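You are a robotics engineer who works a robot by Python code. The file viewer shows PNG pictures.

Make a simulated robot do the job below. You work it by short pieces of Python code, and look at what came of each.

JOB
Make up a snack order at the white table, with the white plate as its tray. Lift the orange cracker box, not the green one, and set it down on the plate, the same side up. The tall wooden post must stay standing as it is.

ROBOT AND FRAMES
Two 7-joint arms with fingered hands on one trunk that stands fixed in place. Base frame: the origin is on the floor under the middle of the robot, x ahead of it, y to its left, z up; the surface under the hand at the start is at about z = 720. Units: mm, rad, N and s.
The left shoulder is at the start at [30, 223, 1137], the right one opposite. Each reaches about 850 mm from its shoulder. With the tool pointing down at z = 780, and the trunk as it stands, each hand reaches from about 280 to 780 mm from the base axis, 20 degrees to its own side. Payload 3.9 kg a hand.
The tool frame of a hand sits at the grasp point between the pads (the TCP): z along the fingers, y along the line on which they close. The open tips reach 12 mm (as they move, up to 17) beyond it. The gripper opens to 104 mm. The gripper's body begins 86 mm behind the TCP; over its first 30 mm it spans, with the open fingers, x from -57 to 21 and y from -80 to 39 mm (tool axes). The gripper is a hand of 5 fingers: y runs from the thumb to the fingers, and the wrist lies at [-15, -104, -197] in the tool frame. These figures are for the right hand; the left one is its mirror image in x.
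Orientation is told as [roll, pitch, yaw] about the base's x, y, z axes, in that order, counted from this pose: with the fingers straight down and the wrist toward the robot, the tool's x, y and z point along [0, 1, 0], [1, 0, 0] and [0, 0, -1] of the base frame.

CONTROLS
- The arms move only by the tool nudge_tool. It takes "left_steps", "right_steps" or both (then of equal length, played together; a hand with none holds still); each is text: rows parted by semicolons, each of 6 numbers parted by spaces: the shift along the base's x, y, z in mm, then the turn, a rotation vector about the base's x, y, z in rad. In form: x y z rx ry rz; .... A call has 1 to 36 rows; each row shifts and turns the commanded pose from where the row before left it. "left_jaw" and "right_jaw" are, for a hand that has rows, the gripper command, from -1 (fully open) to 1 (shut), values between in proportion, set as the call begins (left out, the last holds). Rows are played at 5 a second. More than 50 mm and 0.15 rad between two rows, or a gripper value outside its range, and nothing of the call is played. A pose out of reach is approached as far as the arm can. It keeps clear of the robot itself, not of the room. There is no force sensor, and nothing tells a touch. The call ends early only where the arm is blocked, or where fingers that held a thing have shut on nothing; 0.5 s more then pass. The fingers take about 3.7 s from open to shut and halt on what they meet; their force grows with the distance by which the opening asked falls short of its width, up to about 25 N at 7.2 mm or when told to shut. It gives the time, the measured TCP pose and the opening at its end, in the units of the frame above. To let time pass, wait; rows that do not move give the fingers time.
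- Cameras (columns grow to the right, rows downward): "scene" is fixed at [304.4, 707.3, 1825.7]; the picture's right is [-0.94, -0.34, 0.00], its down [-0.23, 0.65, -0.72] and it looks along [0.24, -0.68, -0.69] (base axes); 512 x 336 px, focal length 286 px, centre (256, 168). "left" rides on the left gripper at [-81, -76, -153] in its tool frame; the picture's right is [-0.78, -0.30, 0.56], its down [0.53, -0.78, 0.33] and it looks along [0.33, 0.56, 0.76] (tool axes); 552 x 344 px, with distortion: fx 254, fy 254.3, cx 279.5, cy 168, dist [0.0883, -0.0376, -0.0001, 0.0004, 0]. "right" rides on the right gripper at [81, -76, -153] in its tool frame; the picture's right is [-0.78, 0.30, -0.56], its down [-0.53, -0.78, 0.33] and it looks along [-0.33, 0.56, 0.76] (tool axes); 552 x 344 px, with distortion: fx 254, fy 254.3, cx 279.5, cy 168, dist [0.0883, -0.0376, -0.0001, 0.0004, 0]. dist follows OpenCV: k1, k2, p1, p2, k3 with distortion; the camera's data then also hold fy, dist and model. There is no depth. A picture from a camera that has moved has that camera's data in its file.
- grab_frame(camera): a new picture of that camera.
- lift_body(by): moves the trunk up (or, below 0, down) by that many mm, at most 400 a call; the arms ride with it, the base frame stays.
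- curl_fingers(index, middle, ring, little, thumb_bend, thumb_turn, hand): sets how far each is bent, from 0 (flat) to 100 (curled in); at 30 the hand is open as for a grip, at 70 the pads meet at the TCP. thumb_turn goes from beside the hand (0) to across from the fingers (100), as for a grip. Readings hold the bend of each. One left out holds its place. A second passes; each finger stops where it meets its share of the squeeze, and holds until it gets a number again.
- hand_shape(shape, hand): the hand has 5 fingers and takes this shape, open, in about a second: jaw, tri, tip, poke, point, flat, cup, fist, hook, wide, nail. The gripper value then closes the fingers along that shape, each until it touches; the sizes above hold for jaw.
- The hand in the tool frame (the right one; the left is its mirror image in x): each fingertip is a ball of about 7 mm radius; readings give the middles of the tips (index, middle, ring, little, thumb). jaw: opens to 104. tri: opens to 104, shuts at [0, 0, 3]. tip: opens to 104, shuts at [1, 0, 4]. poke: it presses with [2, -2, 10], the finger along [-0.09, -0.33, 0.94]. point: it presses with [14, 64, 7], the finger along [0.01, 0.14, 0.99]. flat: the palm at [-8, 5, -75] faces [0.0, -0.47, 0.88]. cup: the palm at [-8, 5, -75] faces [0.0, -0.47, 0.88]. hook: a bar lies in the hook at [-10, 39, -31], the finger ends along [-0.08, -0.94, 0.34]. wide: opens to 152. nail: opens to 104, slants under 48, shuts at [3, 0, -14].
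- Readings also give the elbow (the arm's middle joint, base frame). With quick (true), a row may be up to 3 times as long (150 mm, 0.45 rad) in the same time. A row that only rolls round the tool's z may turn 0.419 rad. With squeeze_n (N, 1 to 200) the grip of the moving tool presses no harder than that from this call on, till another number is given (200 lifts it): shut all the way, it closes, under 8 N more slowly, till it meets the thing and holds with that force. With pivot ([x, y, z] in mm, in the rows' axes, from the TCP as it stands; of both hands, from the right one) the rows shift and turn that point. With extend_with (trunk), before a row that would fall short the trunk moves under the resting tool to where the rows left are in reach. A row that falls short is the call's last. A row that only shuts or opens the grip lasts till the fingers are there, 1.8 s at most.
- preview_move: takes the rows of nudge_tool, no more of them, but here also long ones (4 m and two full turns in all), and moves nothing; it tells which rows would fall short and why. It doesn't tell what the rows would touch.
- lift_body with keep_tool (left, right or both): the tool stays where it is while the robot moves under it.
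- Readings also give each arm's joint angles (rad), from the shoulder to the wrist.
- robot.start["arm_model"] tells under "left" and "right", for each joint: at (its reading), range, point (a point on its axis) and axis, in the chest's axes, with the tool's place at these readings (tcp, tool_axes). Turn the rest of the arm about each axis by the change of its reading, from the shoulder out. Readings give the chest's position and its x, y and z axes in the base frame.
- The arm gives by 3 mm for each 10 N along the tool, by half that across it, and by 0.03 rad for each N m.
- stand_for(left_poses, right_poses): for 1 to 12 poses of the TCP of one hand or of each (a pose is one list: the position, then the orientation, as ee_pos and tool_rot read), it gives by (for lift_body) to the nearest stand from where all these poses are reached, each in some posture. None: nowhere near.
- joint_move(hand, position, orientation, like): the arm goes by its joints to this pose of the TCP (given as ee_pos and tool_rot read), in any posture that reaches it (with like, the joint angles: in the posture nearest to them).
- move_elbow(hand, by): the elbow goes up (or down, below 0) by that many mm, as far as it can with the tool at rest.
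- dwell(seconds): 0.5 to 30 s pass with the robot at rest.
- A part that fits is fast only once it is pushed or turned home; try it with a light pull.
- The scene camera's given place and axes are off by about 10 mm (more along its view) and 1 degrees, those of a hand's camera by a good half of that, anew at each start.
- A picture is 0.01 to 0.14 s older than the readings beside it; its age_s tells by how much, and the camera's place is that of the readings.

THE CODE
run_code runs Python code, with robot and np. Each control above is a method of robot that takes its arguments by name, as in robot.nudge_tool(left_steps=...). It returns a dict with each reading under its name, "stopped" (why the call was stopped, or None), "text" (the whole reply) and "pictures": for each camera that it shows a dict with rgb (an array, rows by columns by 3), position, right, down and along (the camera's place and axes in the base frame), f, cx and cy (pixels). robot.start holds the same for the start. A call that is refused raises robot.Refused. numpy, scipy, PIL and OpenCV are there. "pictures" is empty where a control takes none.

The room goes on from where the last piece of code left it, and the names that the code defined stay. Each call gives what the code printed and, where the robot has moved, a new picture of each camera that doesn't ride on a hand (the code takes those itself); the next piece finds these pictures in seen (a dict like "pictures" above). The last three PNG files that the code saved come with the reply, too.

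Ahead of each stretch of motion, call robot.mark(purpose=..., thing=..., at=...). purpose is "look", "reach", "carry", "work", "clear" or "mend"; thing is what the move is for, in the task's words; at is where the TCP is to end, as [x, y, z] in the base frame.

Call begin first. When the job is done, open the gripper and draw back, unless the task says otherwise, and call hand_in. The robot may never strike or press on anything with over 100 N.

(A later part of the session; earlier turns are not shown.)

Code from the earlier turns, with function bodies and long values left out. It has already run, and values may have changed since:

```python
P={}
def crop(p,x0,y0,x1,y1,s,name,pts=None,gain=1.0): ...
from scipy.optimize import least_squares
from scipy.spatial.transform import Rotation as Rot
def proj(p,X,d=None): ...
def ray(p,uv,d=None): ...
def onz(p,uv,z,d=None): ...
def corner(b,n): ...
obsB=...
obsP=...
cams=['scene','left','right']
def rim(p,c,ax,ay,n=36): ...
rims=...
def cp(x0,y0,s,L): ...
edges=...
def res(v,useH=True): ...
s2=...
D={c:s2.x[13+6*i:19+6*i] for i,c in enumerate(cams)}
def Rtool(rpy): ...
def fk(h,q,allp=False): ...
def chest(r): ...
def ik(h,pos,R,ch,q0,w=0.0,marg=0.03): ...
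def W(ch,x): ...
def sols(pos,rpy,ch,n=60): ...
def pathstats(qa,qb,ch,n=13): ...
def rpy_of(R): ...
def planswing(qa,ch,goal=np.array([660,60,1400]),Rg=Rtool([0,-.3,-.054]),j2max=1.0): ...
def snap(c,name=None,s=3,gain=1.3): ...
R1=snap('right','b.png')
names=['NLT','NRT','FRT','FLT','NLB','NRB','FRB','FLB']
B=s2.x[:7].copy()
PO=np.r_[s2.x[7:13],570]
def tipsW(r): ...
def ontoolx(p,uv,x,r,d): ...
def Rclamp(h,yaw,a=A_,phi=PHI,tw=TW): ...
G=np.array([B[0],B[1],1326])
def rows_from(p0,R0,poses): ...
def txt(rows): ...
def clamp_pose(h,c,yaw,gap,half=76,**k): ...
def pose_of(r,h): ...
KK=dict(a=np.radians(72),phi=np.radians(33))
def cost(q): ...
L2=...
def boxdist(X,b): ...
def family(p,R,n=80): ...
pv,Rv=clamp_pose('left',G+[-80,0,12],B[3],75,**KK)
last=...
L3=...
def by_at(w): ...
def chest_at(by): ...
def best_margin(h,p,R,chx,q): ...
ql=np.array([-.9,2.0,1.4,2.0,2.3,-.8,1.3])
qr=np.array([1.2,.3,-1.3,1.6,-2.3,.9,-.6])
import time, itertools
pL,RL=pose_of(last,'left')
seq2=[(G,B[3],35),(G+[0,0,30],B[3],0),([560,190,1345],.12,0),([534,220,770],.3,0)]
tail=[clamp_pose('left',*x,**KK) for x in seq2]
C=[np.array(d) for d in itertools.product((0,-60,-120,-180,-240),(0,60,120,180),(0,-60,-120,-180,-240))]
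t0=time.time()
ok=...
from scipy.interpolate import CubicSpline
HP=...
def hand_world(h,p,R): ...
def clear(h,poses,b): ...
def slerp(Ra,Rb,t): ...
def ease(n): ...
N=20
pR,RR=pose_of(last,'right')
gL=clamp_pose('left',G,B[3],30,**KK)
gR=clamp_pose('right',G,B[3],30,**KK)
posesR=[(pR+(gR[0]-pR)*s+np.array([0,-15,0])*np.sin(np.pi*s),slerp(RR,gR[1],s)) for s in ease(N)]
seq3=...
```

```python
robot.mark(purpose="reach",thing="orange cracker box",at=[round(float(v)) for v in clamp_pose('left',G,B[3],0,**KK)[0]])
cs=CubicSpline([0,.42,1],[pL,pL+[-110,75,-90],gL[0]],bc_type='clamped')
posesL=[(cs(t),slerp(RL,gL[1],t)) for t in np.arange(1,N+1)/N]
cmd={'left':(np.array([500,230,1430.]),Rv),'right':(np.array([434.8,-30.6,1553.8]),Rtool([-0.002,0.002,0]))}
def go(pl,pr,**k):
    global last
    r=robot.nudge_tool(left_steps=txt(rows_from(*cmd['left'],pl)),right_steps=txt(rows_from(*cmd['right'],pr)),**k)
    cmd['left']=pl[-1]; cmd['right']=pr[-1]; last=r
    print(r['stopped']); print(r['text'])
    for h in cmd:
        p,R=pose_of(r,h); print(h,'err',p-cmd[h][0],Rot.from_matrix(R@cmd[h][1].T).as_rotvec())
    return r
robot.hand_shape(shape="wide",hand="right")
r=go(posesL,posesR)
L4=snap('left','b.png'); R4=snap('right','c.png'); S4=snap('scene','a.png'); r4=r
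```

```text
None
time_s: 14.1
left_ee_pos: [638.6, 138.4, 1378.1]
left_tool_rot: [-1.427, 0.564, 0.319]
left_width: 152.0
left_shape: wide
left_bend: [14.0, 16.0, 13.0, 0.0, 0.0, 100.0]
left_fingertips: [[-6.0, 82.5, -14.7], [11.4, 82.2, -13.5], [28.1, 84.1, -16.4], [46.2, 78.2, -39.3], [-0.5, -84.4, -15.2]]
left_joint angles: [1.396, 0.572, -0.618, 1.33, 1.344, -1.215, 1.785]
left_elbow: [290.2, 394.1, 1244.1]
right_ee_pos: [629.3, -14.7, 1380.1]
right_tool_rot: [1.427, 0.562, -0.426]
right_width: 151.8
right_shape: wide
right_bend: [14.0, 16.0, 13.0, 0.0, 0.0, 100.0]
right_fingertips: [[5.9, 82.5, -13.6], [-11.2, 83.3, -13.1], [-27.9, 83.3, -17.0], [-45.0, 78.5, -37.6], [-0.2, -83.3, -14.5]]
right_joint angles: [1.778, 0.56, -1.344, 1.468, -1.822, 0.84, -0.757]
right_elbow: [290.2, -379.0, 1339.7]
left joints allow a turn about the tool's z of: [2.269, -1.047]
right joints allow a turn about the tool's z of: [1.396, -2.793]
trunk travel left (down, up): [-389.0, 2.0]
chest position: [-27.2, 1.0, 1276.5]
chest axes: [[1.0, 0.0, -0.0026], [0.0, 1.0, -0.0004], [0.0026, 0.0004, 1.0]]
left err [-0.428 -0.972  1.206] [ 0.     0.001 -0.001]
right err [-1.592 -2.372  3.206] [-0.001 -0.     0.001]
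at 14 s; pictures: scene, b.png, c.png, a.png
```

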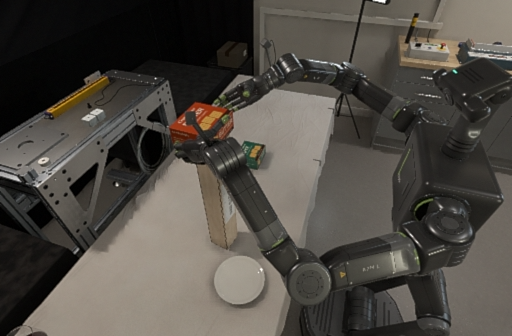

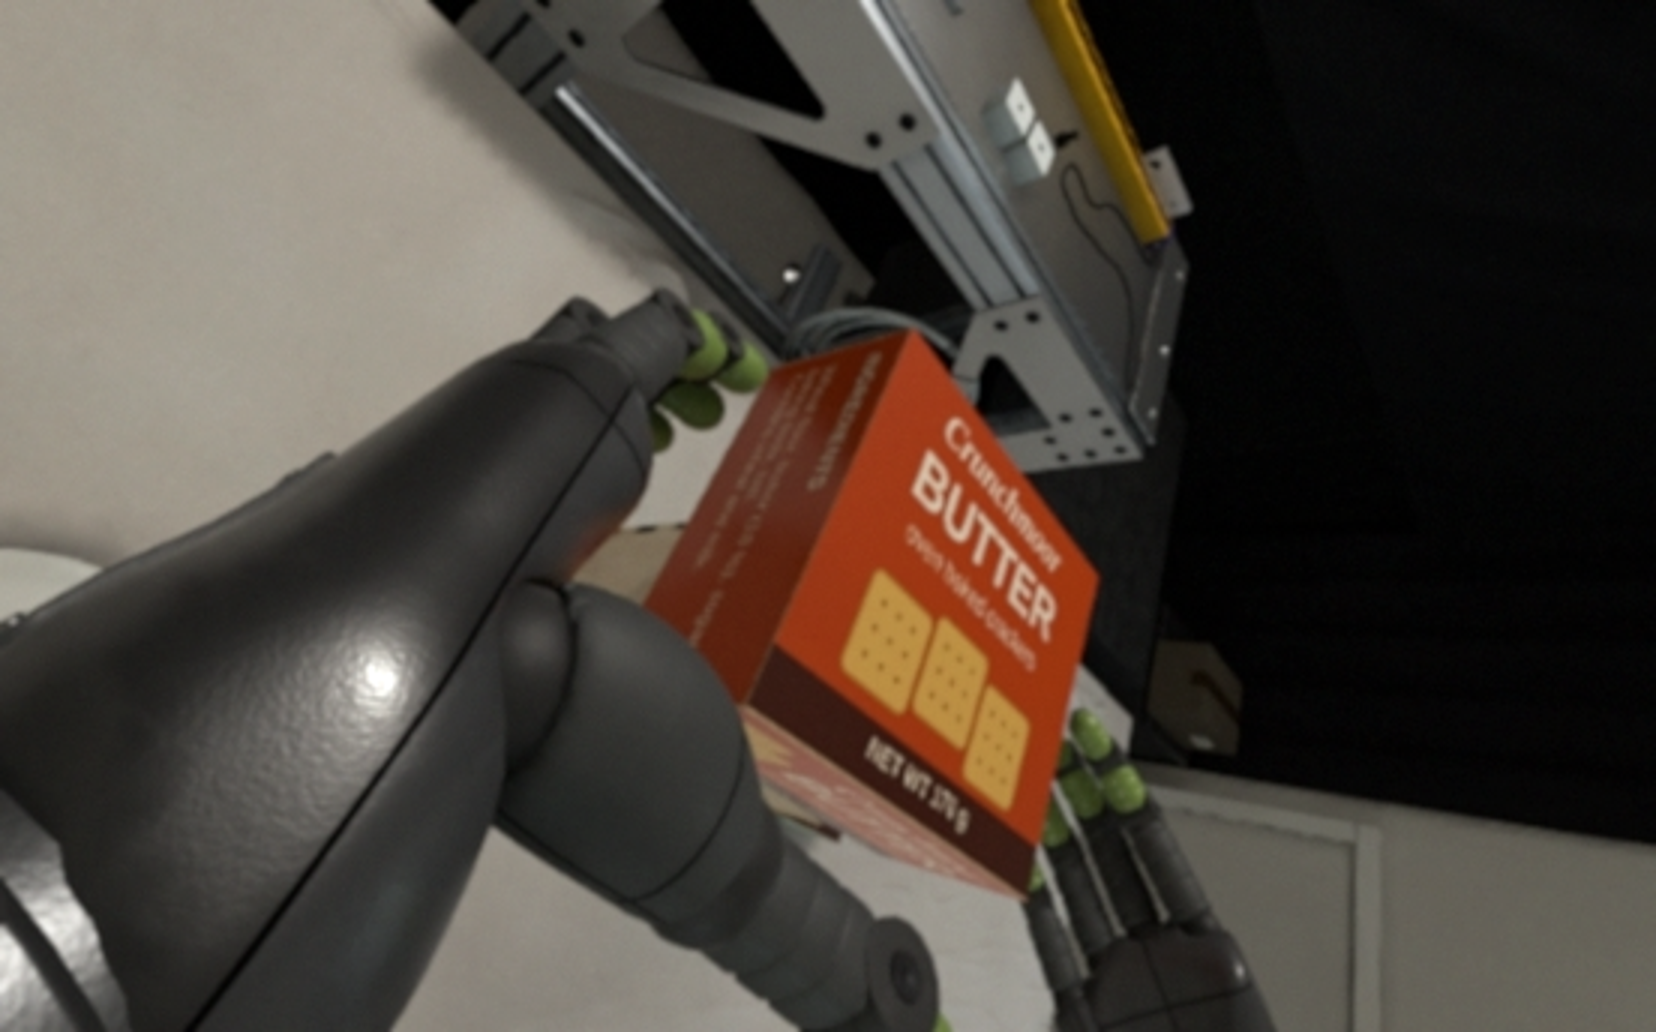

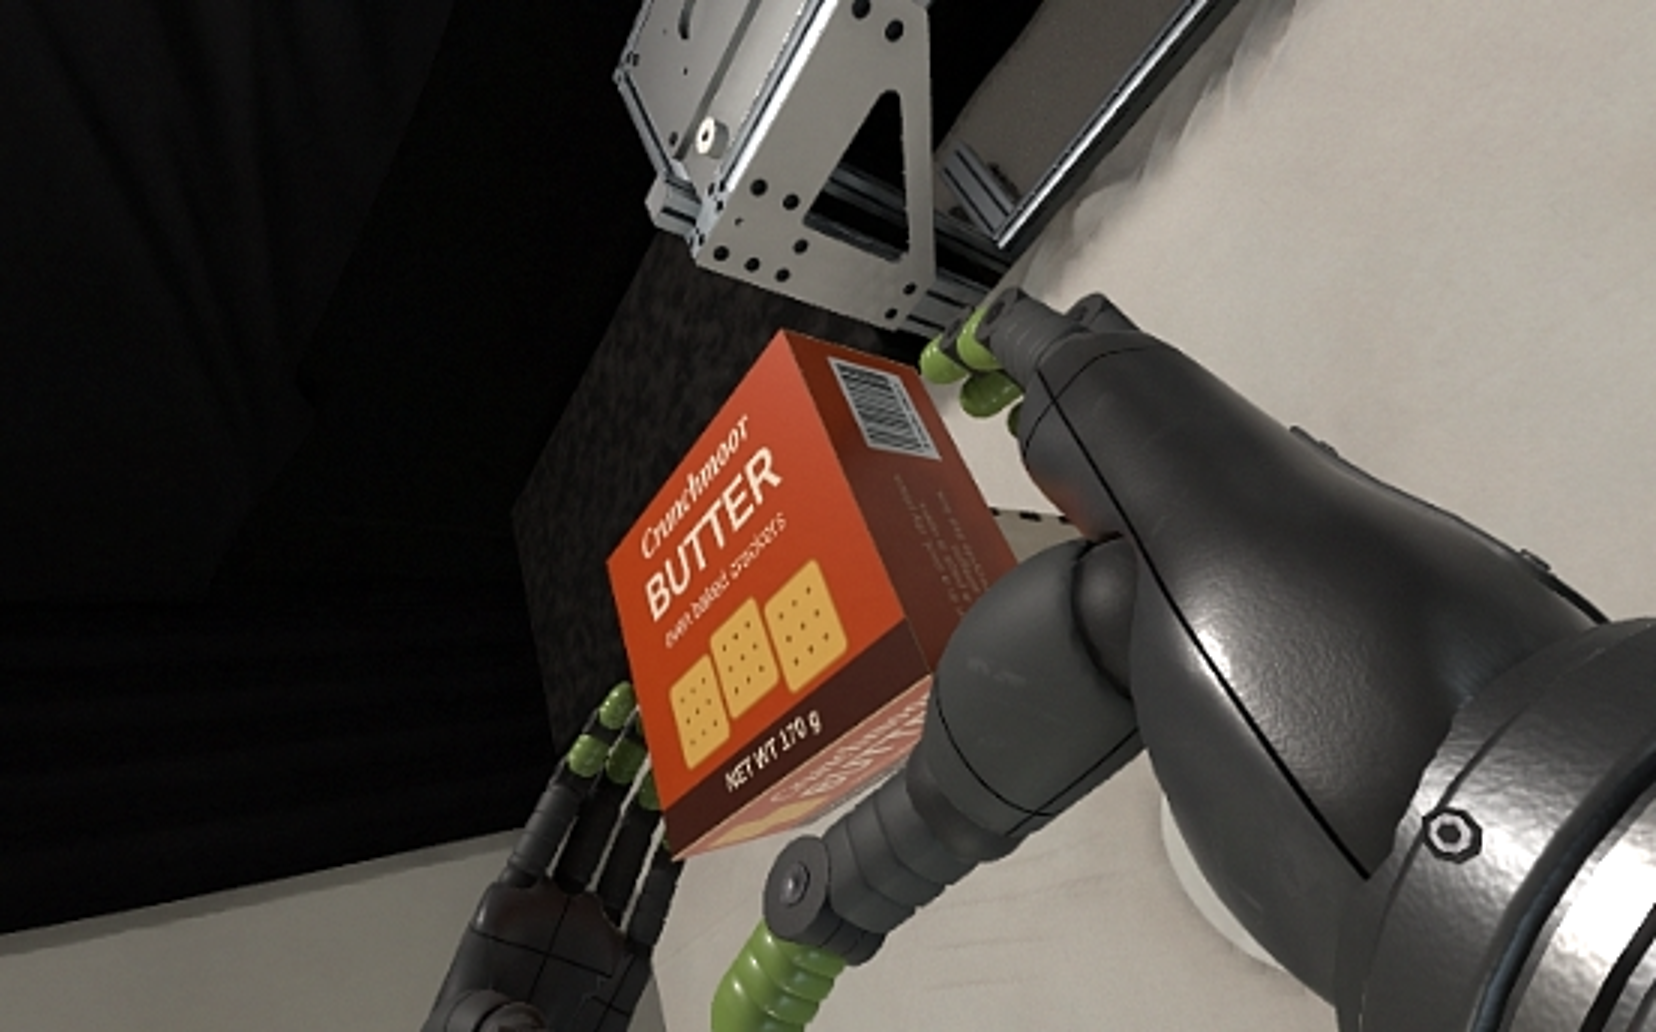

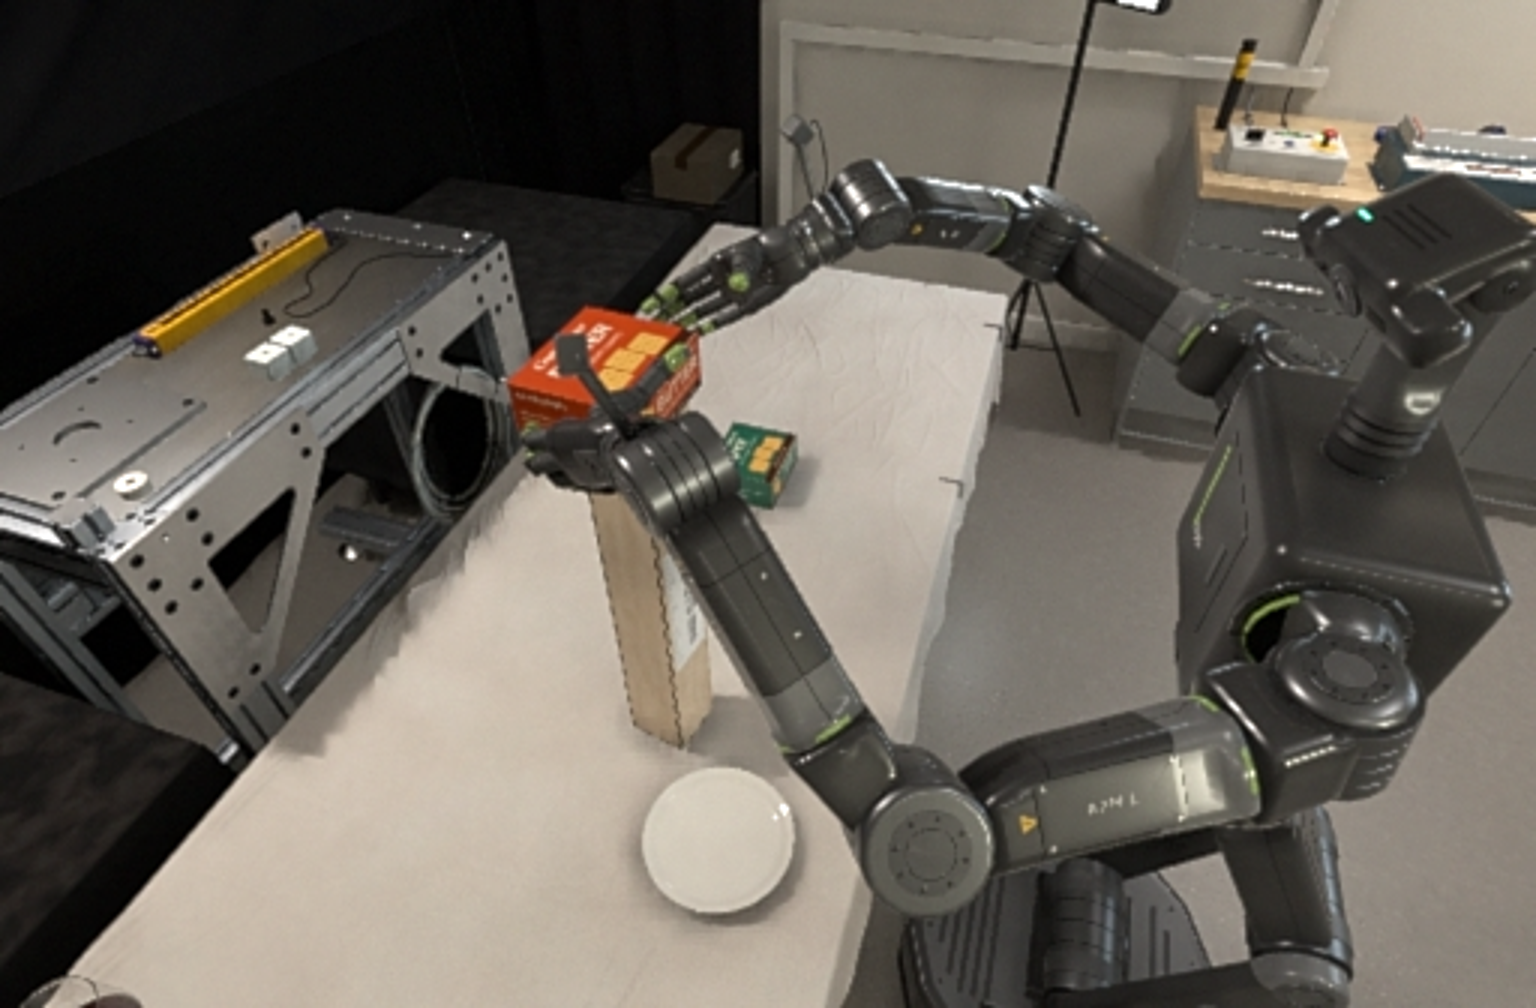

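```python
r=robot.grab_frame(camera='left'); L4=r['pictures']['left']; print(r['text']); R4=snap('right'); 
if 'left_ee_pos' in r: last=r; r4=r
crop(L4,205,95,385,310,5,'a.png',pts=proj(L4,[corner(B,n) for n in names],D['left']),gain=1.5)
crop(R4,180,95,360,310,5,'b.png',pts=proj(R4,[corner(B,n) for n in names],D['right']),gain=1.5)
crop(L3,265,85,385,225,7,'c.png',pts=proj(L3,[corner(B,n) for n in names],D['left']),gain=1.5)
```

```text
taken
at 14 s; pictures: a.png, b.png, c.png
```

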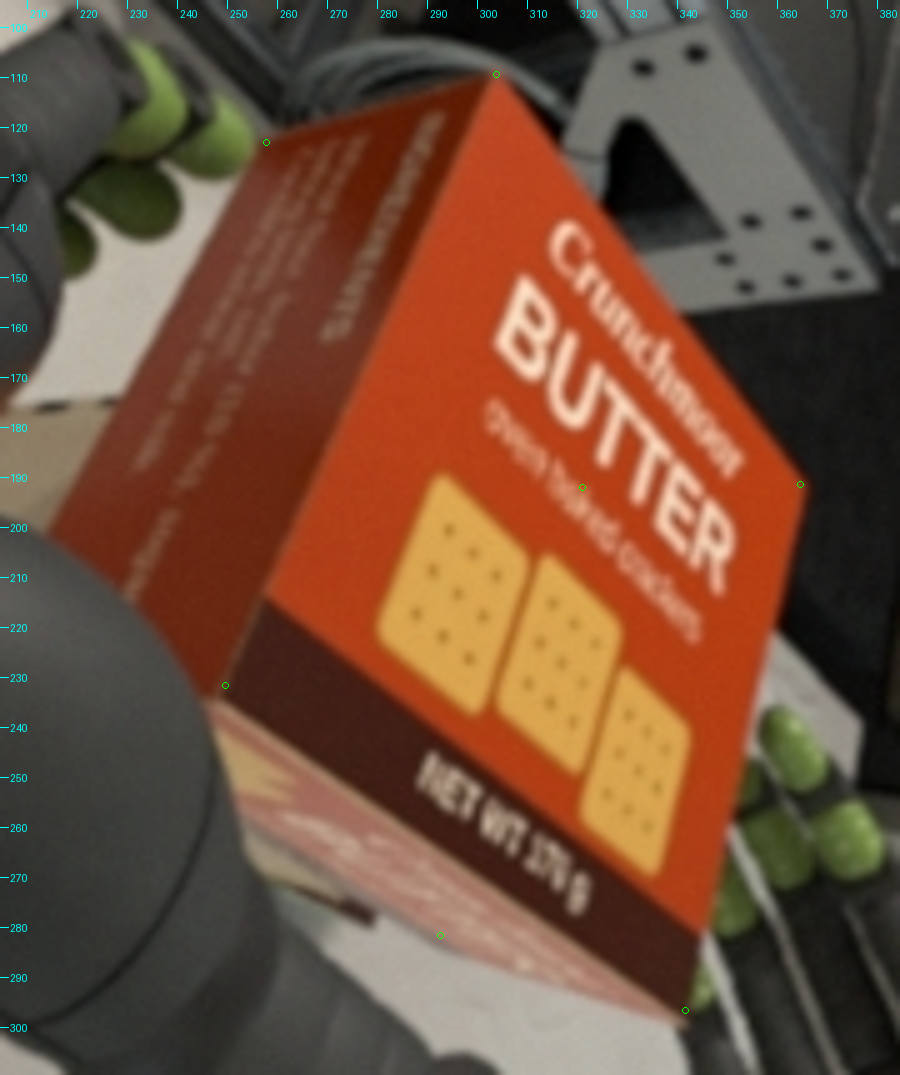

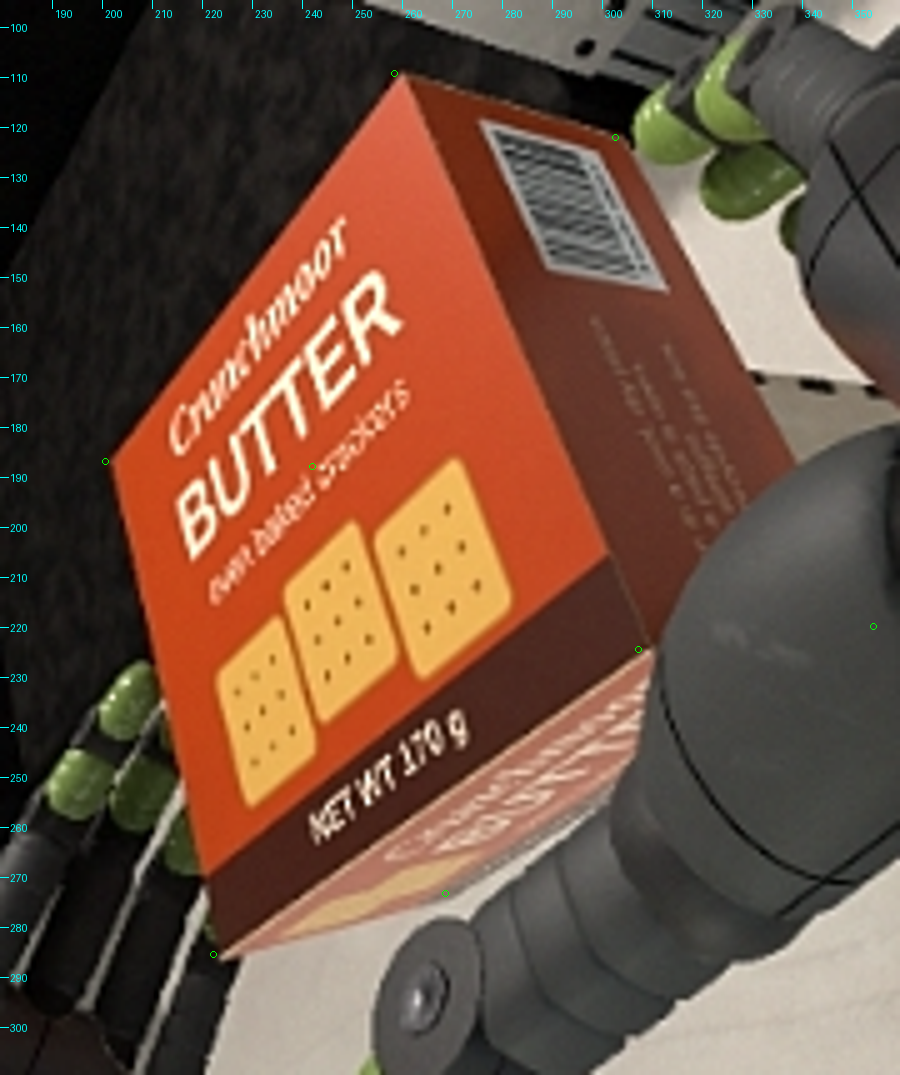

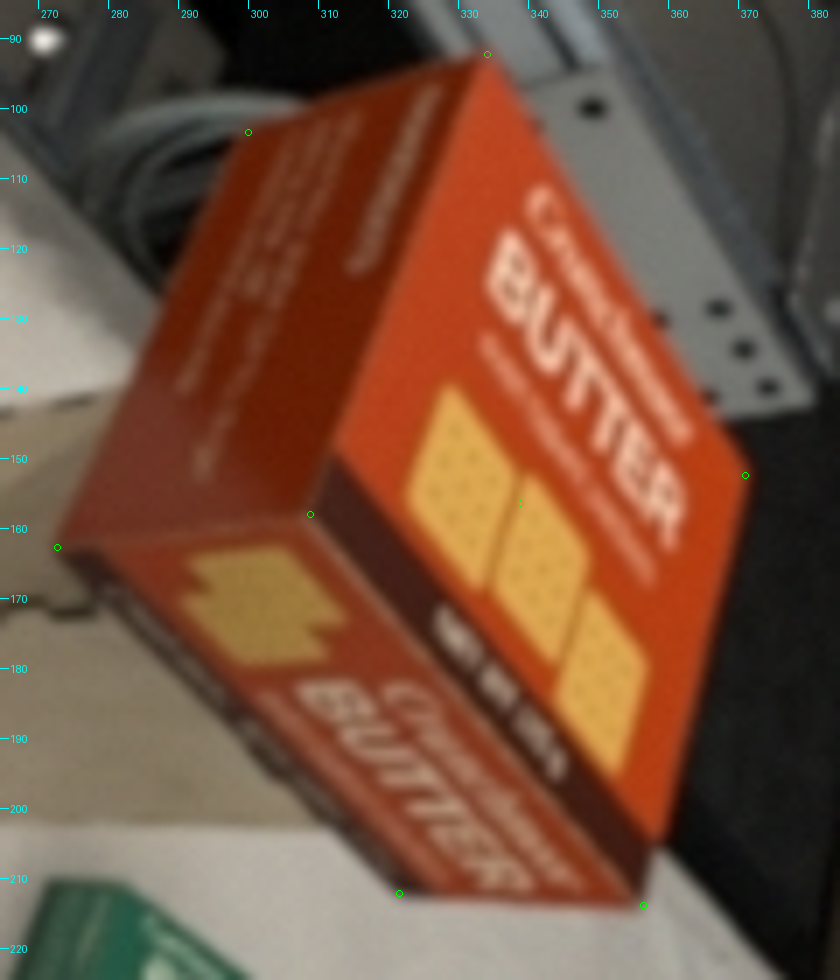

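```python
def named(x0,y0,s,d): return {k:cp(x0,y0,s,[v])[0] for k,v in d.items()}
views=[('scene',P['scene'],obsB['scene']),('right',P['right'],obsB['right']),('left',P['left'],obsB['left']),
('right',R1,named(140,25,8,{'FLT':(511,62),'NLT':(148,389),'NLB':(90,578),'NRB':(680,1008),'NRT':(800,890),'FRT':(1028,531)})),
('left',L2,named(290,50,7,{'FLT':(489,68),'FLB':(234,168),'NLB':(70,547),'NLT':(339,486),'NRB':(368,922),'NRT':(625,927),'FRT':(711,522)})),
('left',L3,named(265,85,7,{'FLT':(487,53),'FLB':(246,131),'NLB':(54,549),'NLT':(309,518),'NRB':(397,894),'NRT':(645,911),'FRT':(752,473)})),
('left',L4,named(205,95,5,{'FLT':(498,70),'FLB':(263,139),'NLT':(219,699),'NRB':(438,944),'NRT':(689,1026),'FRT':(808,485)})),
('right',R4,named(180,95,5,{'FRT':(402,72),'FRB':(626,137),'NRT':(653,650),'NLB':(450,898),'NLT':(219,960),'FLT':(111,462)}))]
def tipsH(r,h): p,R=pose_of(r,h); return p+np.array(r[h+'_fingertips'])@R.T
tipobs=[('left',L4,tipsH(r4,'left')[0],cp(205,95,5,[(218,142)])[0]),('left',L4,tipsH(r4,'left')[1],cp(205,95,5,[(145,205)])[0]),('left',L4,tipsH(r4,'right')[0],cp(205,95,5,[(783,730)])[0]),
('right',R4,tipsH(r4,'right')[0],cp(180,95,5,[(669,130)])[0]),('right',R4,tipsH(r4,'right')[1],cp(180,95,5,[(736,186)])[0]),('right',R4,tipsH(r4,'left')[0],cp(180,95,5,[(140,685)])[0])]
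print(L4['position'],pose_of(r4,'left')[0]+pose_of(r4,'left')[1]@[-81,-76,-153]); print(R4['position'],pose_of(r4,'right')[0]+pose_of(r4,'right')[1]@[81,-76,-153])
def res3(v):
    b=v[:7]; po=np.r_[v[7:13],570]; D={c:v[13+6*i:19+6*i] for i,c in enumerate(cams)}; pl=v[31:35]; E=v[35:].reshape(-1,6)
    r=[]
    for (c,p,o),e in zip(views,E):
        for n,uv in o.items(): r+=list((proj(p,corner(b,n),D[c]+e)[0]-uv)/0.45)
        r+=list(e[:3]/.6)+list(e[3:]/.0015)
    for c,p,X,uv in tipobs: r+=list((proj(p,X,D[c])[0]-uv)/2.0)
    for c in cams:
        for n,uv in obsP[c].items(): r+=list((proj(P[c],corner(po,n),D[c])[0]-uv)/1.2)
        for n,L in edges[c].items():
            A=corner(po,n+'B'); cc,vs=ray(P[c],L,D[c]); nn=np.cross(A-cc,[0,0,1]); nn/=np.linalg.norm(nn)
            r+=list(vs@nn*P[c]['f']/0.9)
        X=onz(P[c],rims[c],pl[2],D[c]); r+=list((np.linalg.norm(X[:,:2]-pl[:2],axis=1)-pl[3])/3)
        s=1 if c=='scene' else .55
        r+=list(D[c][:3]/(7*s))+list(D[c][3:]/(0.012*s))
    r+=[(po[2]-720)/4,(b[2]-po[2]-570)/3]
    return np.array(r)
s3=least_squares(res3,np.r_[s2.x,np.zeros(6*len(views))],x_scale='jac')
print(s3.x[:7],s3.x[7:13],s3.x[13:31].reshape(3,6),s3.x[31:35],s3.cost,sep='\n')
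print(np.sqrt(np.diag(np.linalg.inv(s3.jac.T@s3.jac)))[np.r_[0:13,31:35]])
B=s3.x[:7].copy(); PO=np.r_[s3.x[7:13],570]; PL=s3.x[31:35].copy(); D={c:s3.x[13+6*i:19+6*i] for i,c in enumerate(cams)}
def inbox(X,b=None):
    b=B if b is None else b
    return Rot.from_rotvec([0,0,-b[3]]).apply(X-[b[0],b[1],b[2]+b[6]/2])
for h in cmd: print(h); print(inbox(tipsH(r4,h)))
for c,p,X,uv in tipobs: print(proj(p,X,D[c])[0]-uv)
```

```text
[ 585.6  267.6 1506.9] [ 585.584  268.132 1505.005]
[ 562.8 -137.1 1507. ] [ 562.501 -137.923 1506.986]
[ 684.179   61.38  1287.038   -0.053  132.221  151.992   68.206]
[666.116  58.092 718.059  -0.178  85.755  84.572]
[[ 7.632 -6.443 -2.569 -0.015 -0.015 -0.017]
 [ 0.064  1.154  5.374 -0.002  0.011 -0.001]
 [-0.108  4.901 -9.126  0.004  0.007  0.009]]
[531.482 220.98  738.61   99.76 ]
43.51718286651645
[1.089 0.517 0.797 0.002 0.425 0.432 0.309 2.033 1.189 2.329 0.024 2.759 1.298 1.822 1.14  4.494 0.581]
left
[[  14.39   114.155   19.655]
 [   5.018  111.9      5.117]
 [  -3.423  114.256   -9.516]
 [ -24.536  133.131  -18.727]
 [-120.155   63.038  104.335]]
right
[[  13.507 -117.58    21.586]
 [   4.991 -116.347    6.779]
 [  -5.212 -119.069   -6.734]
 [ -24.25  -136.143  -15.999]
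 [-120.719  -66.949  104.938]]
[-1.419  0.621]
[-0.416  0.903]
[-0.131  2.065]
[0.214 0.028]
[ 0.289 -0.278]
[-0.081  1.39 ]
at 14 s; pictures: none, as the robot has not moved
```

```python
Rb=Rot.from_rotvec([0,0,B[3]]).as_matrix()
dL=Rb@np.array([-5,-(30.0+6),-2.5]); dR=Rb@np.array([-4.2,34.4+6,-3.0])
ss=[.15,.42,.68,.84,.94,1.0]
robot.mark(purpose="reach",thing="orange cracker box",at=[round(float(v)) for v in cmd['left'][0]+dL])
r=go([(cmd['left'][0]+dL*s,cmd['left'][1]) for s in ss],[(cmd['right'][0]+dR*s,cmd['right'][1]) for s in ss]); r5=r
for h in cmd: print(h); print(inbox(tipsH(r,h)))
L5=snap('left'); R5=snap('right')
crop(L5,165,85,385,344,4,'a.png',pts=proj(L5,[corner(B,n) for n in names],D['left']),gain=1.5)
crop(R5,180,85,400,344,4,'b.png',pts=proj(R5,[corner(B,n) for n in names],D['right']),gain=1.5)
```

```text
None
time_s: 15.8
left_ee_pos: [631.5, 106.9, 1374.3]
left_tool_rot: [-1.422, 0.561, 0.33]
left_width: 152.0
left_shape: wide
left_bend: [14.0, 15.0, 13.0, 0.0, 0.0, 100.0]
left_fingertips: [[-6.6, 83.0, -15.3], [10.7, 85.2, -14.5], [28.1, 84.1, -16.4], [46.2, 78.2, -39.3], [-0.5, -84.4, -15.2]]
left_joint angles: [1.393, 0.536, -0.648, 1.389, 1.278, -1.203, 1.878]
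left_elbow: [299.0, 381.7, 1244.0]
right_ee_pos: [630.0, 23.2, 1375.6]
right_tool_rot: [1.423, 0.557, -0.439]
right_width: 152.1
right_shape: wide
right_bend: [14.0, 15.0, 13.0, 0.0, 0.0, 100.0]
right_fingertips: [[5.4, 83.3, -14.7], [-10.2, 85.2, -14.6], [-27.9, 83.3, -17.0], [-45.0, 78.5, -37.6], [-0.2, -83.3, -14.5]]
right_joint angles: [1.787, 0.471, -1.363, 1.445, -1.904, 0.85, -0.66]
right_elbow: [302.6, -352.7, 1347.2]
left joints allow a turn about the tool's z of: [1.047, -1.222]
right joints allow a turn about the tool's z of: [1.396, -0.873]
trunk travel left (down, up): [-389.0, 2.0]
chest position: [-27.6, 0.9, 1276.5]
chest axes: [[1.0, 0.0, -0.0023], [0.0, 1.0, -0.0004], [0.0023, 0.0004, 1.0]]
left err [-0.628  3.212 -0.094] [ 0.005 -0.     0.007]
right err [ 1.161 -5.038  1.706] [-0.006 -0.003 -0.01 ]
left
[[   9.222   83.804   16.447]
 [   1.785   82.72     0.69 ]
 [  -9.098   83.142  -13.057]
 [ -30.355  101.886  -22.2  ]
 [-125.536   30.38   100.389]]
right
[[  11.927  -81.845   16.794]
 [   5.03   -81.415    2.679]
 [  -6.74   -82.007  -10.877]
 [ -25.932  -98.92   -20.121]
 [-122.048  -28.075  100.139]]
at 16 s; pictures: scene, a.png, b.png
```

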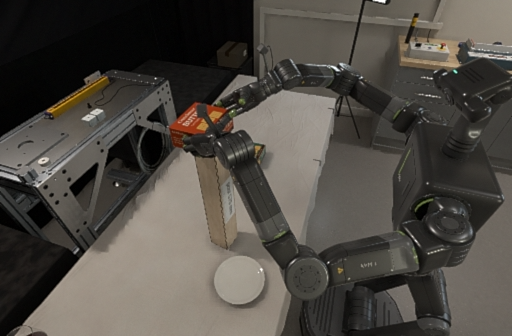

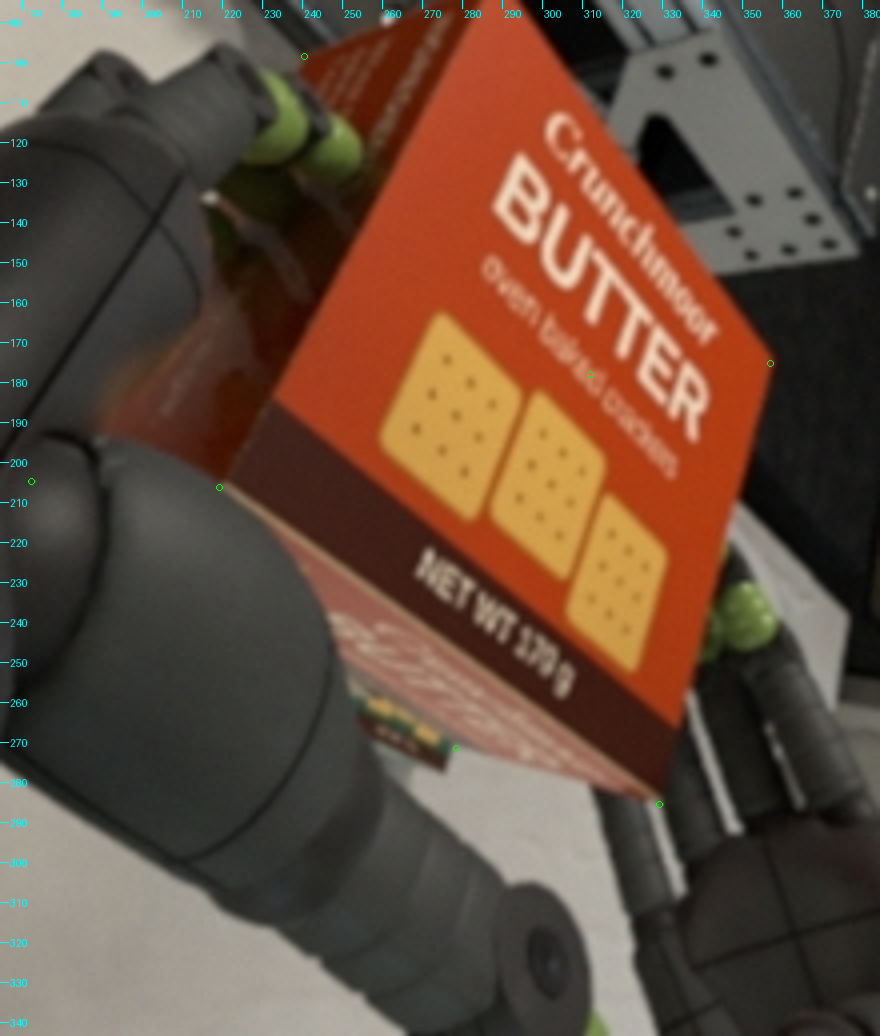

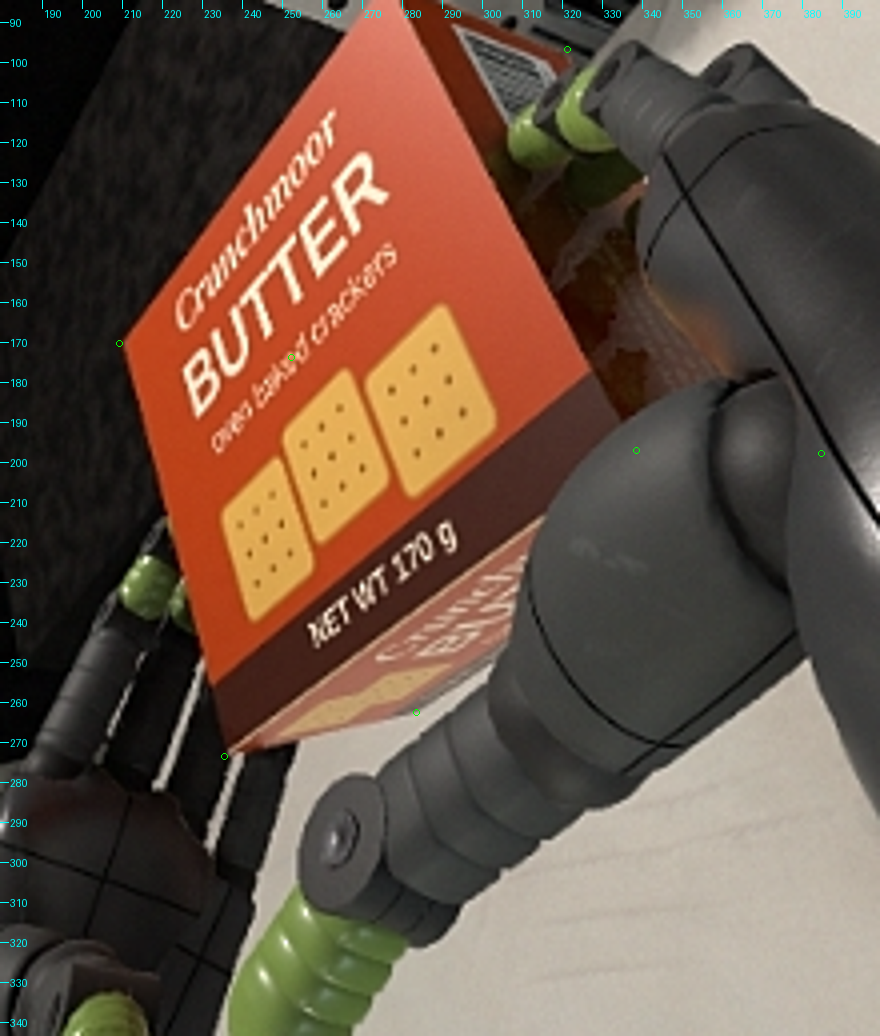

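```python
c0=np.array([B[0],B[1],B[2]+B[6]/2])
rel={h:(Rb.T@(cmd[h][0]-c0),Rb.T@cmd[h][1]) for h in cmd}
def hold(h,c,yaw,sq=1.5):
    Rz=Rot.from_rotvec([0,0,yaw]).as_matrix(); sg=1 if h=='left' else -1
    return np.array(c)+Rz@(rel[h][0]+[0,-sg*sq,0]),Rz@rel[h][1]
def sm(t): t=np.clip(t,0,1); return t*t*(3-2*t)
lift=[(c0+[0,0,z],B[3],sq) for z,sq in ((0.5,1.5),(4,1.5),(12,1.5),(22,1.5),(28,1.5))]
def carry(yf,n=36,zend=738.6+34+28):
    out=[]; a=c0+[0,0,28]
    for t in np.arange(1,n+1)/n:
        hh=sm(t/.42); v=sm((t-.24)/.76)
        xy=a[:2]+(PL[:2]-a[:2])*hh+np.array([-12,8])*np.sin(np.pi*v)
        out.append((np.r_[xy,a[2]+(zend-a[2])*v],B[3]+(yf-B[3])*sm(t/.7),1.5))
    return out
def boxpts(c,yaw):
    g=np.array(list(itertools.product(np.linspace(-1,1,9),np.linspace(-1,1,9),(-1,1))))*B[4:7]/2
    return c+Rot.from_rotvec([0,0,yaw]).apply(g)
for yf in (0.1,0.15,0.2,0.25,0.3,0.35,0.42):
    tr=lift[-1:]+carry(yf,n=34)+[(np.r_[PL[:2],762],yf,1.5)]
    ps={h:[hold(h,*x) for x in tr] for h in cmd}
    t=robot.preview_move(left_steps=txt(rows_from(*cmd['left'],ps['left'])),right_steps=txt(rows_from(*cmd['right'],ps['right'])))['text'].split('\n')[0]
    print(yf,t[:160]); print('  box',[int(boxdist(boxpts(x[0],x[1]),PO).min()) for x in tr[::2]],' right',[int(clear('right',[p],PO)) for p in ps['right'][::2]])
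```

```text
0.1 right hand would fall short: row 23, 24, 25, 26, 27, 28, 29, 30, 31, 32, 33, 36 (row 23: joint 5 at its end (1 is at the shoulder); short by 4.0 mm and 0.0 rad;
  box [26, 26, 26, 26, 26, 19, 38, 56, 59, 62, 64, 65, 63, 60, 57, 54, 52, 51]  right [46, 43, 36, 36, 54, 76, 87, 92, 95, 97, 98, 97, 96, 93, 89, 86, 84, 83]
0.15 right hand would fall short: row 25 (row 25: joint 5 at its end (1 is at the shoulder); short by 5.0 mm and 0.0 rad; another posture of the arm reaches the last
  box [26, 26, 26, 26, 26, 19, 38, 56, 60, 63, 65, 66, 64, 62, 58, 56, 54, 53]  right [46, 43, 36, 36, 53, 74, 86, 90, 92, 94, 95, 95, 93, 90, 86, 83, 81, 80]
0.2 every row is in reach
  box [26, 26, 26, 26, 26, 20, 39, 57, 61, 64, 67, 67, 66, 63, 61, 58, 56, 56]  right [46, 43, 36, 35, 53, 73, 84, 88, 90, 92, 93, 92, 90, 87, 84, 81, 79, 78]
0.25 every row is in reach
  box [26, 26, 26, 26, 26, 20, 39, 58, 62, 66, 69, 70, 69, 66, 63, 61, 59, 58]  right [46, 43, 36, 35, 52, 72, 83, 87, 88, 90, 90, 89, 87, 84, 81, 78, 76, 75]
0.3 every row is in reach
  box [26, 26, 26, 26, 26, 21, 40, 59, 64, 68, 71, 72, 71, 69, 66, 64, 62, 62]  right [46, 43, 36, 34, 51, 71, 82, 85, 86, 87, 86, 84, 82, 79, 76, 73, 71, 70]
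0.35 every row is in reach
  box [26, 26, 26, 26, 26, 22, 41, 60, 66, 71, 74, 76, 75, 72, 70, 67, 65, 65]  right [46, 43, 36, 34, 51, 70, 80, 83, 84, 83, 82, 80, 78, 75, 72, 69, 67, 66]
0.42 every row is in reach
  box [26, 26, 26, 26, 26, 23, 43, 62, 69, 75, 79, 80, 79, 76, 73, 71, 69, 68]  right [46, 43, 36, 34, 50, 68, 79, 81, 79, 77, 75, 73, 71, 68, 65, 62, 60, 59]
at 16 s; pictures: scene
```

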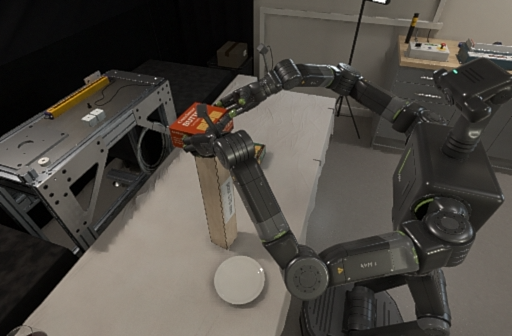

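```python
YF=0.35
robot.mark(purpose="carry",thing="orange cracker box",at=[round(float(v)) for v in hold('left',np.r_[PL[:2],772],YF)[0]])
r=go([hold('left',*x) for x in lift],[hold('right',*x) for x in lift]); r6=r
B6=B.copy(); B6[2]+=28
for h in cmd: print(h); print(inbox(tipsH(r,h),B6))
L6=snap('left'); R6=snap('right'); S6=snap('scene')
crop(L6,165,65,385,344,4,'a.png',pts=proj(L6,[corner(B6,n) for n in names],D['left']),gain=1.5)
crop(R6,180,65,400,344,4,'b.png',pts=proj(R6,[corner(B6,n) for n in names],D['right']),gain=1.5)
crop(S6,150,70,290,260,5,'c.png',pts=proj(S6,[corner(B6,n) for n in names]+[corner(PO,n) for n in names],D['scene']),gain=1.5)
```

```text
None
time_s: 17.4
left_ee_pos: [632.7, 104.7, 1400.3]
left_tool_rot: [-1.413, 0.564, 0.34]
left_width: 151.7
left_shape: wide
left_bend: [14.0, 15.0, 13.0, 0.0, 0.0, 100.0]
left_fingertips: [[-5.7, 83.7, -14.4], [11.3, 83.4, -14.2], [28.1, 84.1, -16.4], [46.2, 78.2, -39.3], [-0.5, -84.4, -15.2]]
left_joint angles: [1.473, 0.524, -0.672, 1.34, 1.295, -1.232, 1.89]
left_elbow: [300.9, 375.9, 1262.8]
right_ee_pos: [630.4, 25.5, 1402.5]
right_tool_rot: [1.413, 0.559, -0.449]
right_width: 152.1
right_shape: wide
right_bend: [14.0, 15.0, 13.0, 0.0, 0.0, 100.0]
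right_fingertips: [[6.1, 81.9, -14.0], [-11.7, 83.5, -13.8], [-27.9, 83.3, -17.0], [-45.0, 78.5, -37.6], [-0.2, -83.3, -14.5]]
right_joint angles: [1.852, 0.445, -1.368, 1.384, -1.834, 0.883, -0.696]
right_elbow: [299.7, -346.1, 1362.3]
left joints allow a turn about the tool's z of: [2.443, -1.047]
right joints allow a turn about the tool's z of: [1.222, -2.793]
trunk travel left (down, up): [-389.0, 2.0]
chest position: [-26.8, 1.5, 1275.4]
chest axes: [[1.0, 0.0, -0.003], [0.0, 1.0, -0.0006], [0.003, 0.0006, 1.0]]
left err [ 0.652  2.51  -2.094] [0.011 0.005 0.012]
right err [ 1.482 -4.236  0.606] [-0.013  0.002 -0.014]
left
[[  10.437   81.546   13.085]
 [   0.949   80.291   -0.97 ]
 [  -8.369   81.638  -15.074]
 [ -29.776  100.324  -23.985]
 [-123.887   27.6     98.712]]
right
[[  11.319  -79.016   16.896]
 [   2.951  -78.335    1.118]
 [  -6.989  -80.364  -11.913]
 [ -26.306  -97.251  -20.94 ]
 [-121.475  -25.104   99.3  ]]
at 17 s; pictures: scene, a.png, b.png, c.png
```

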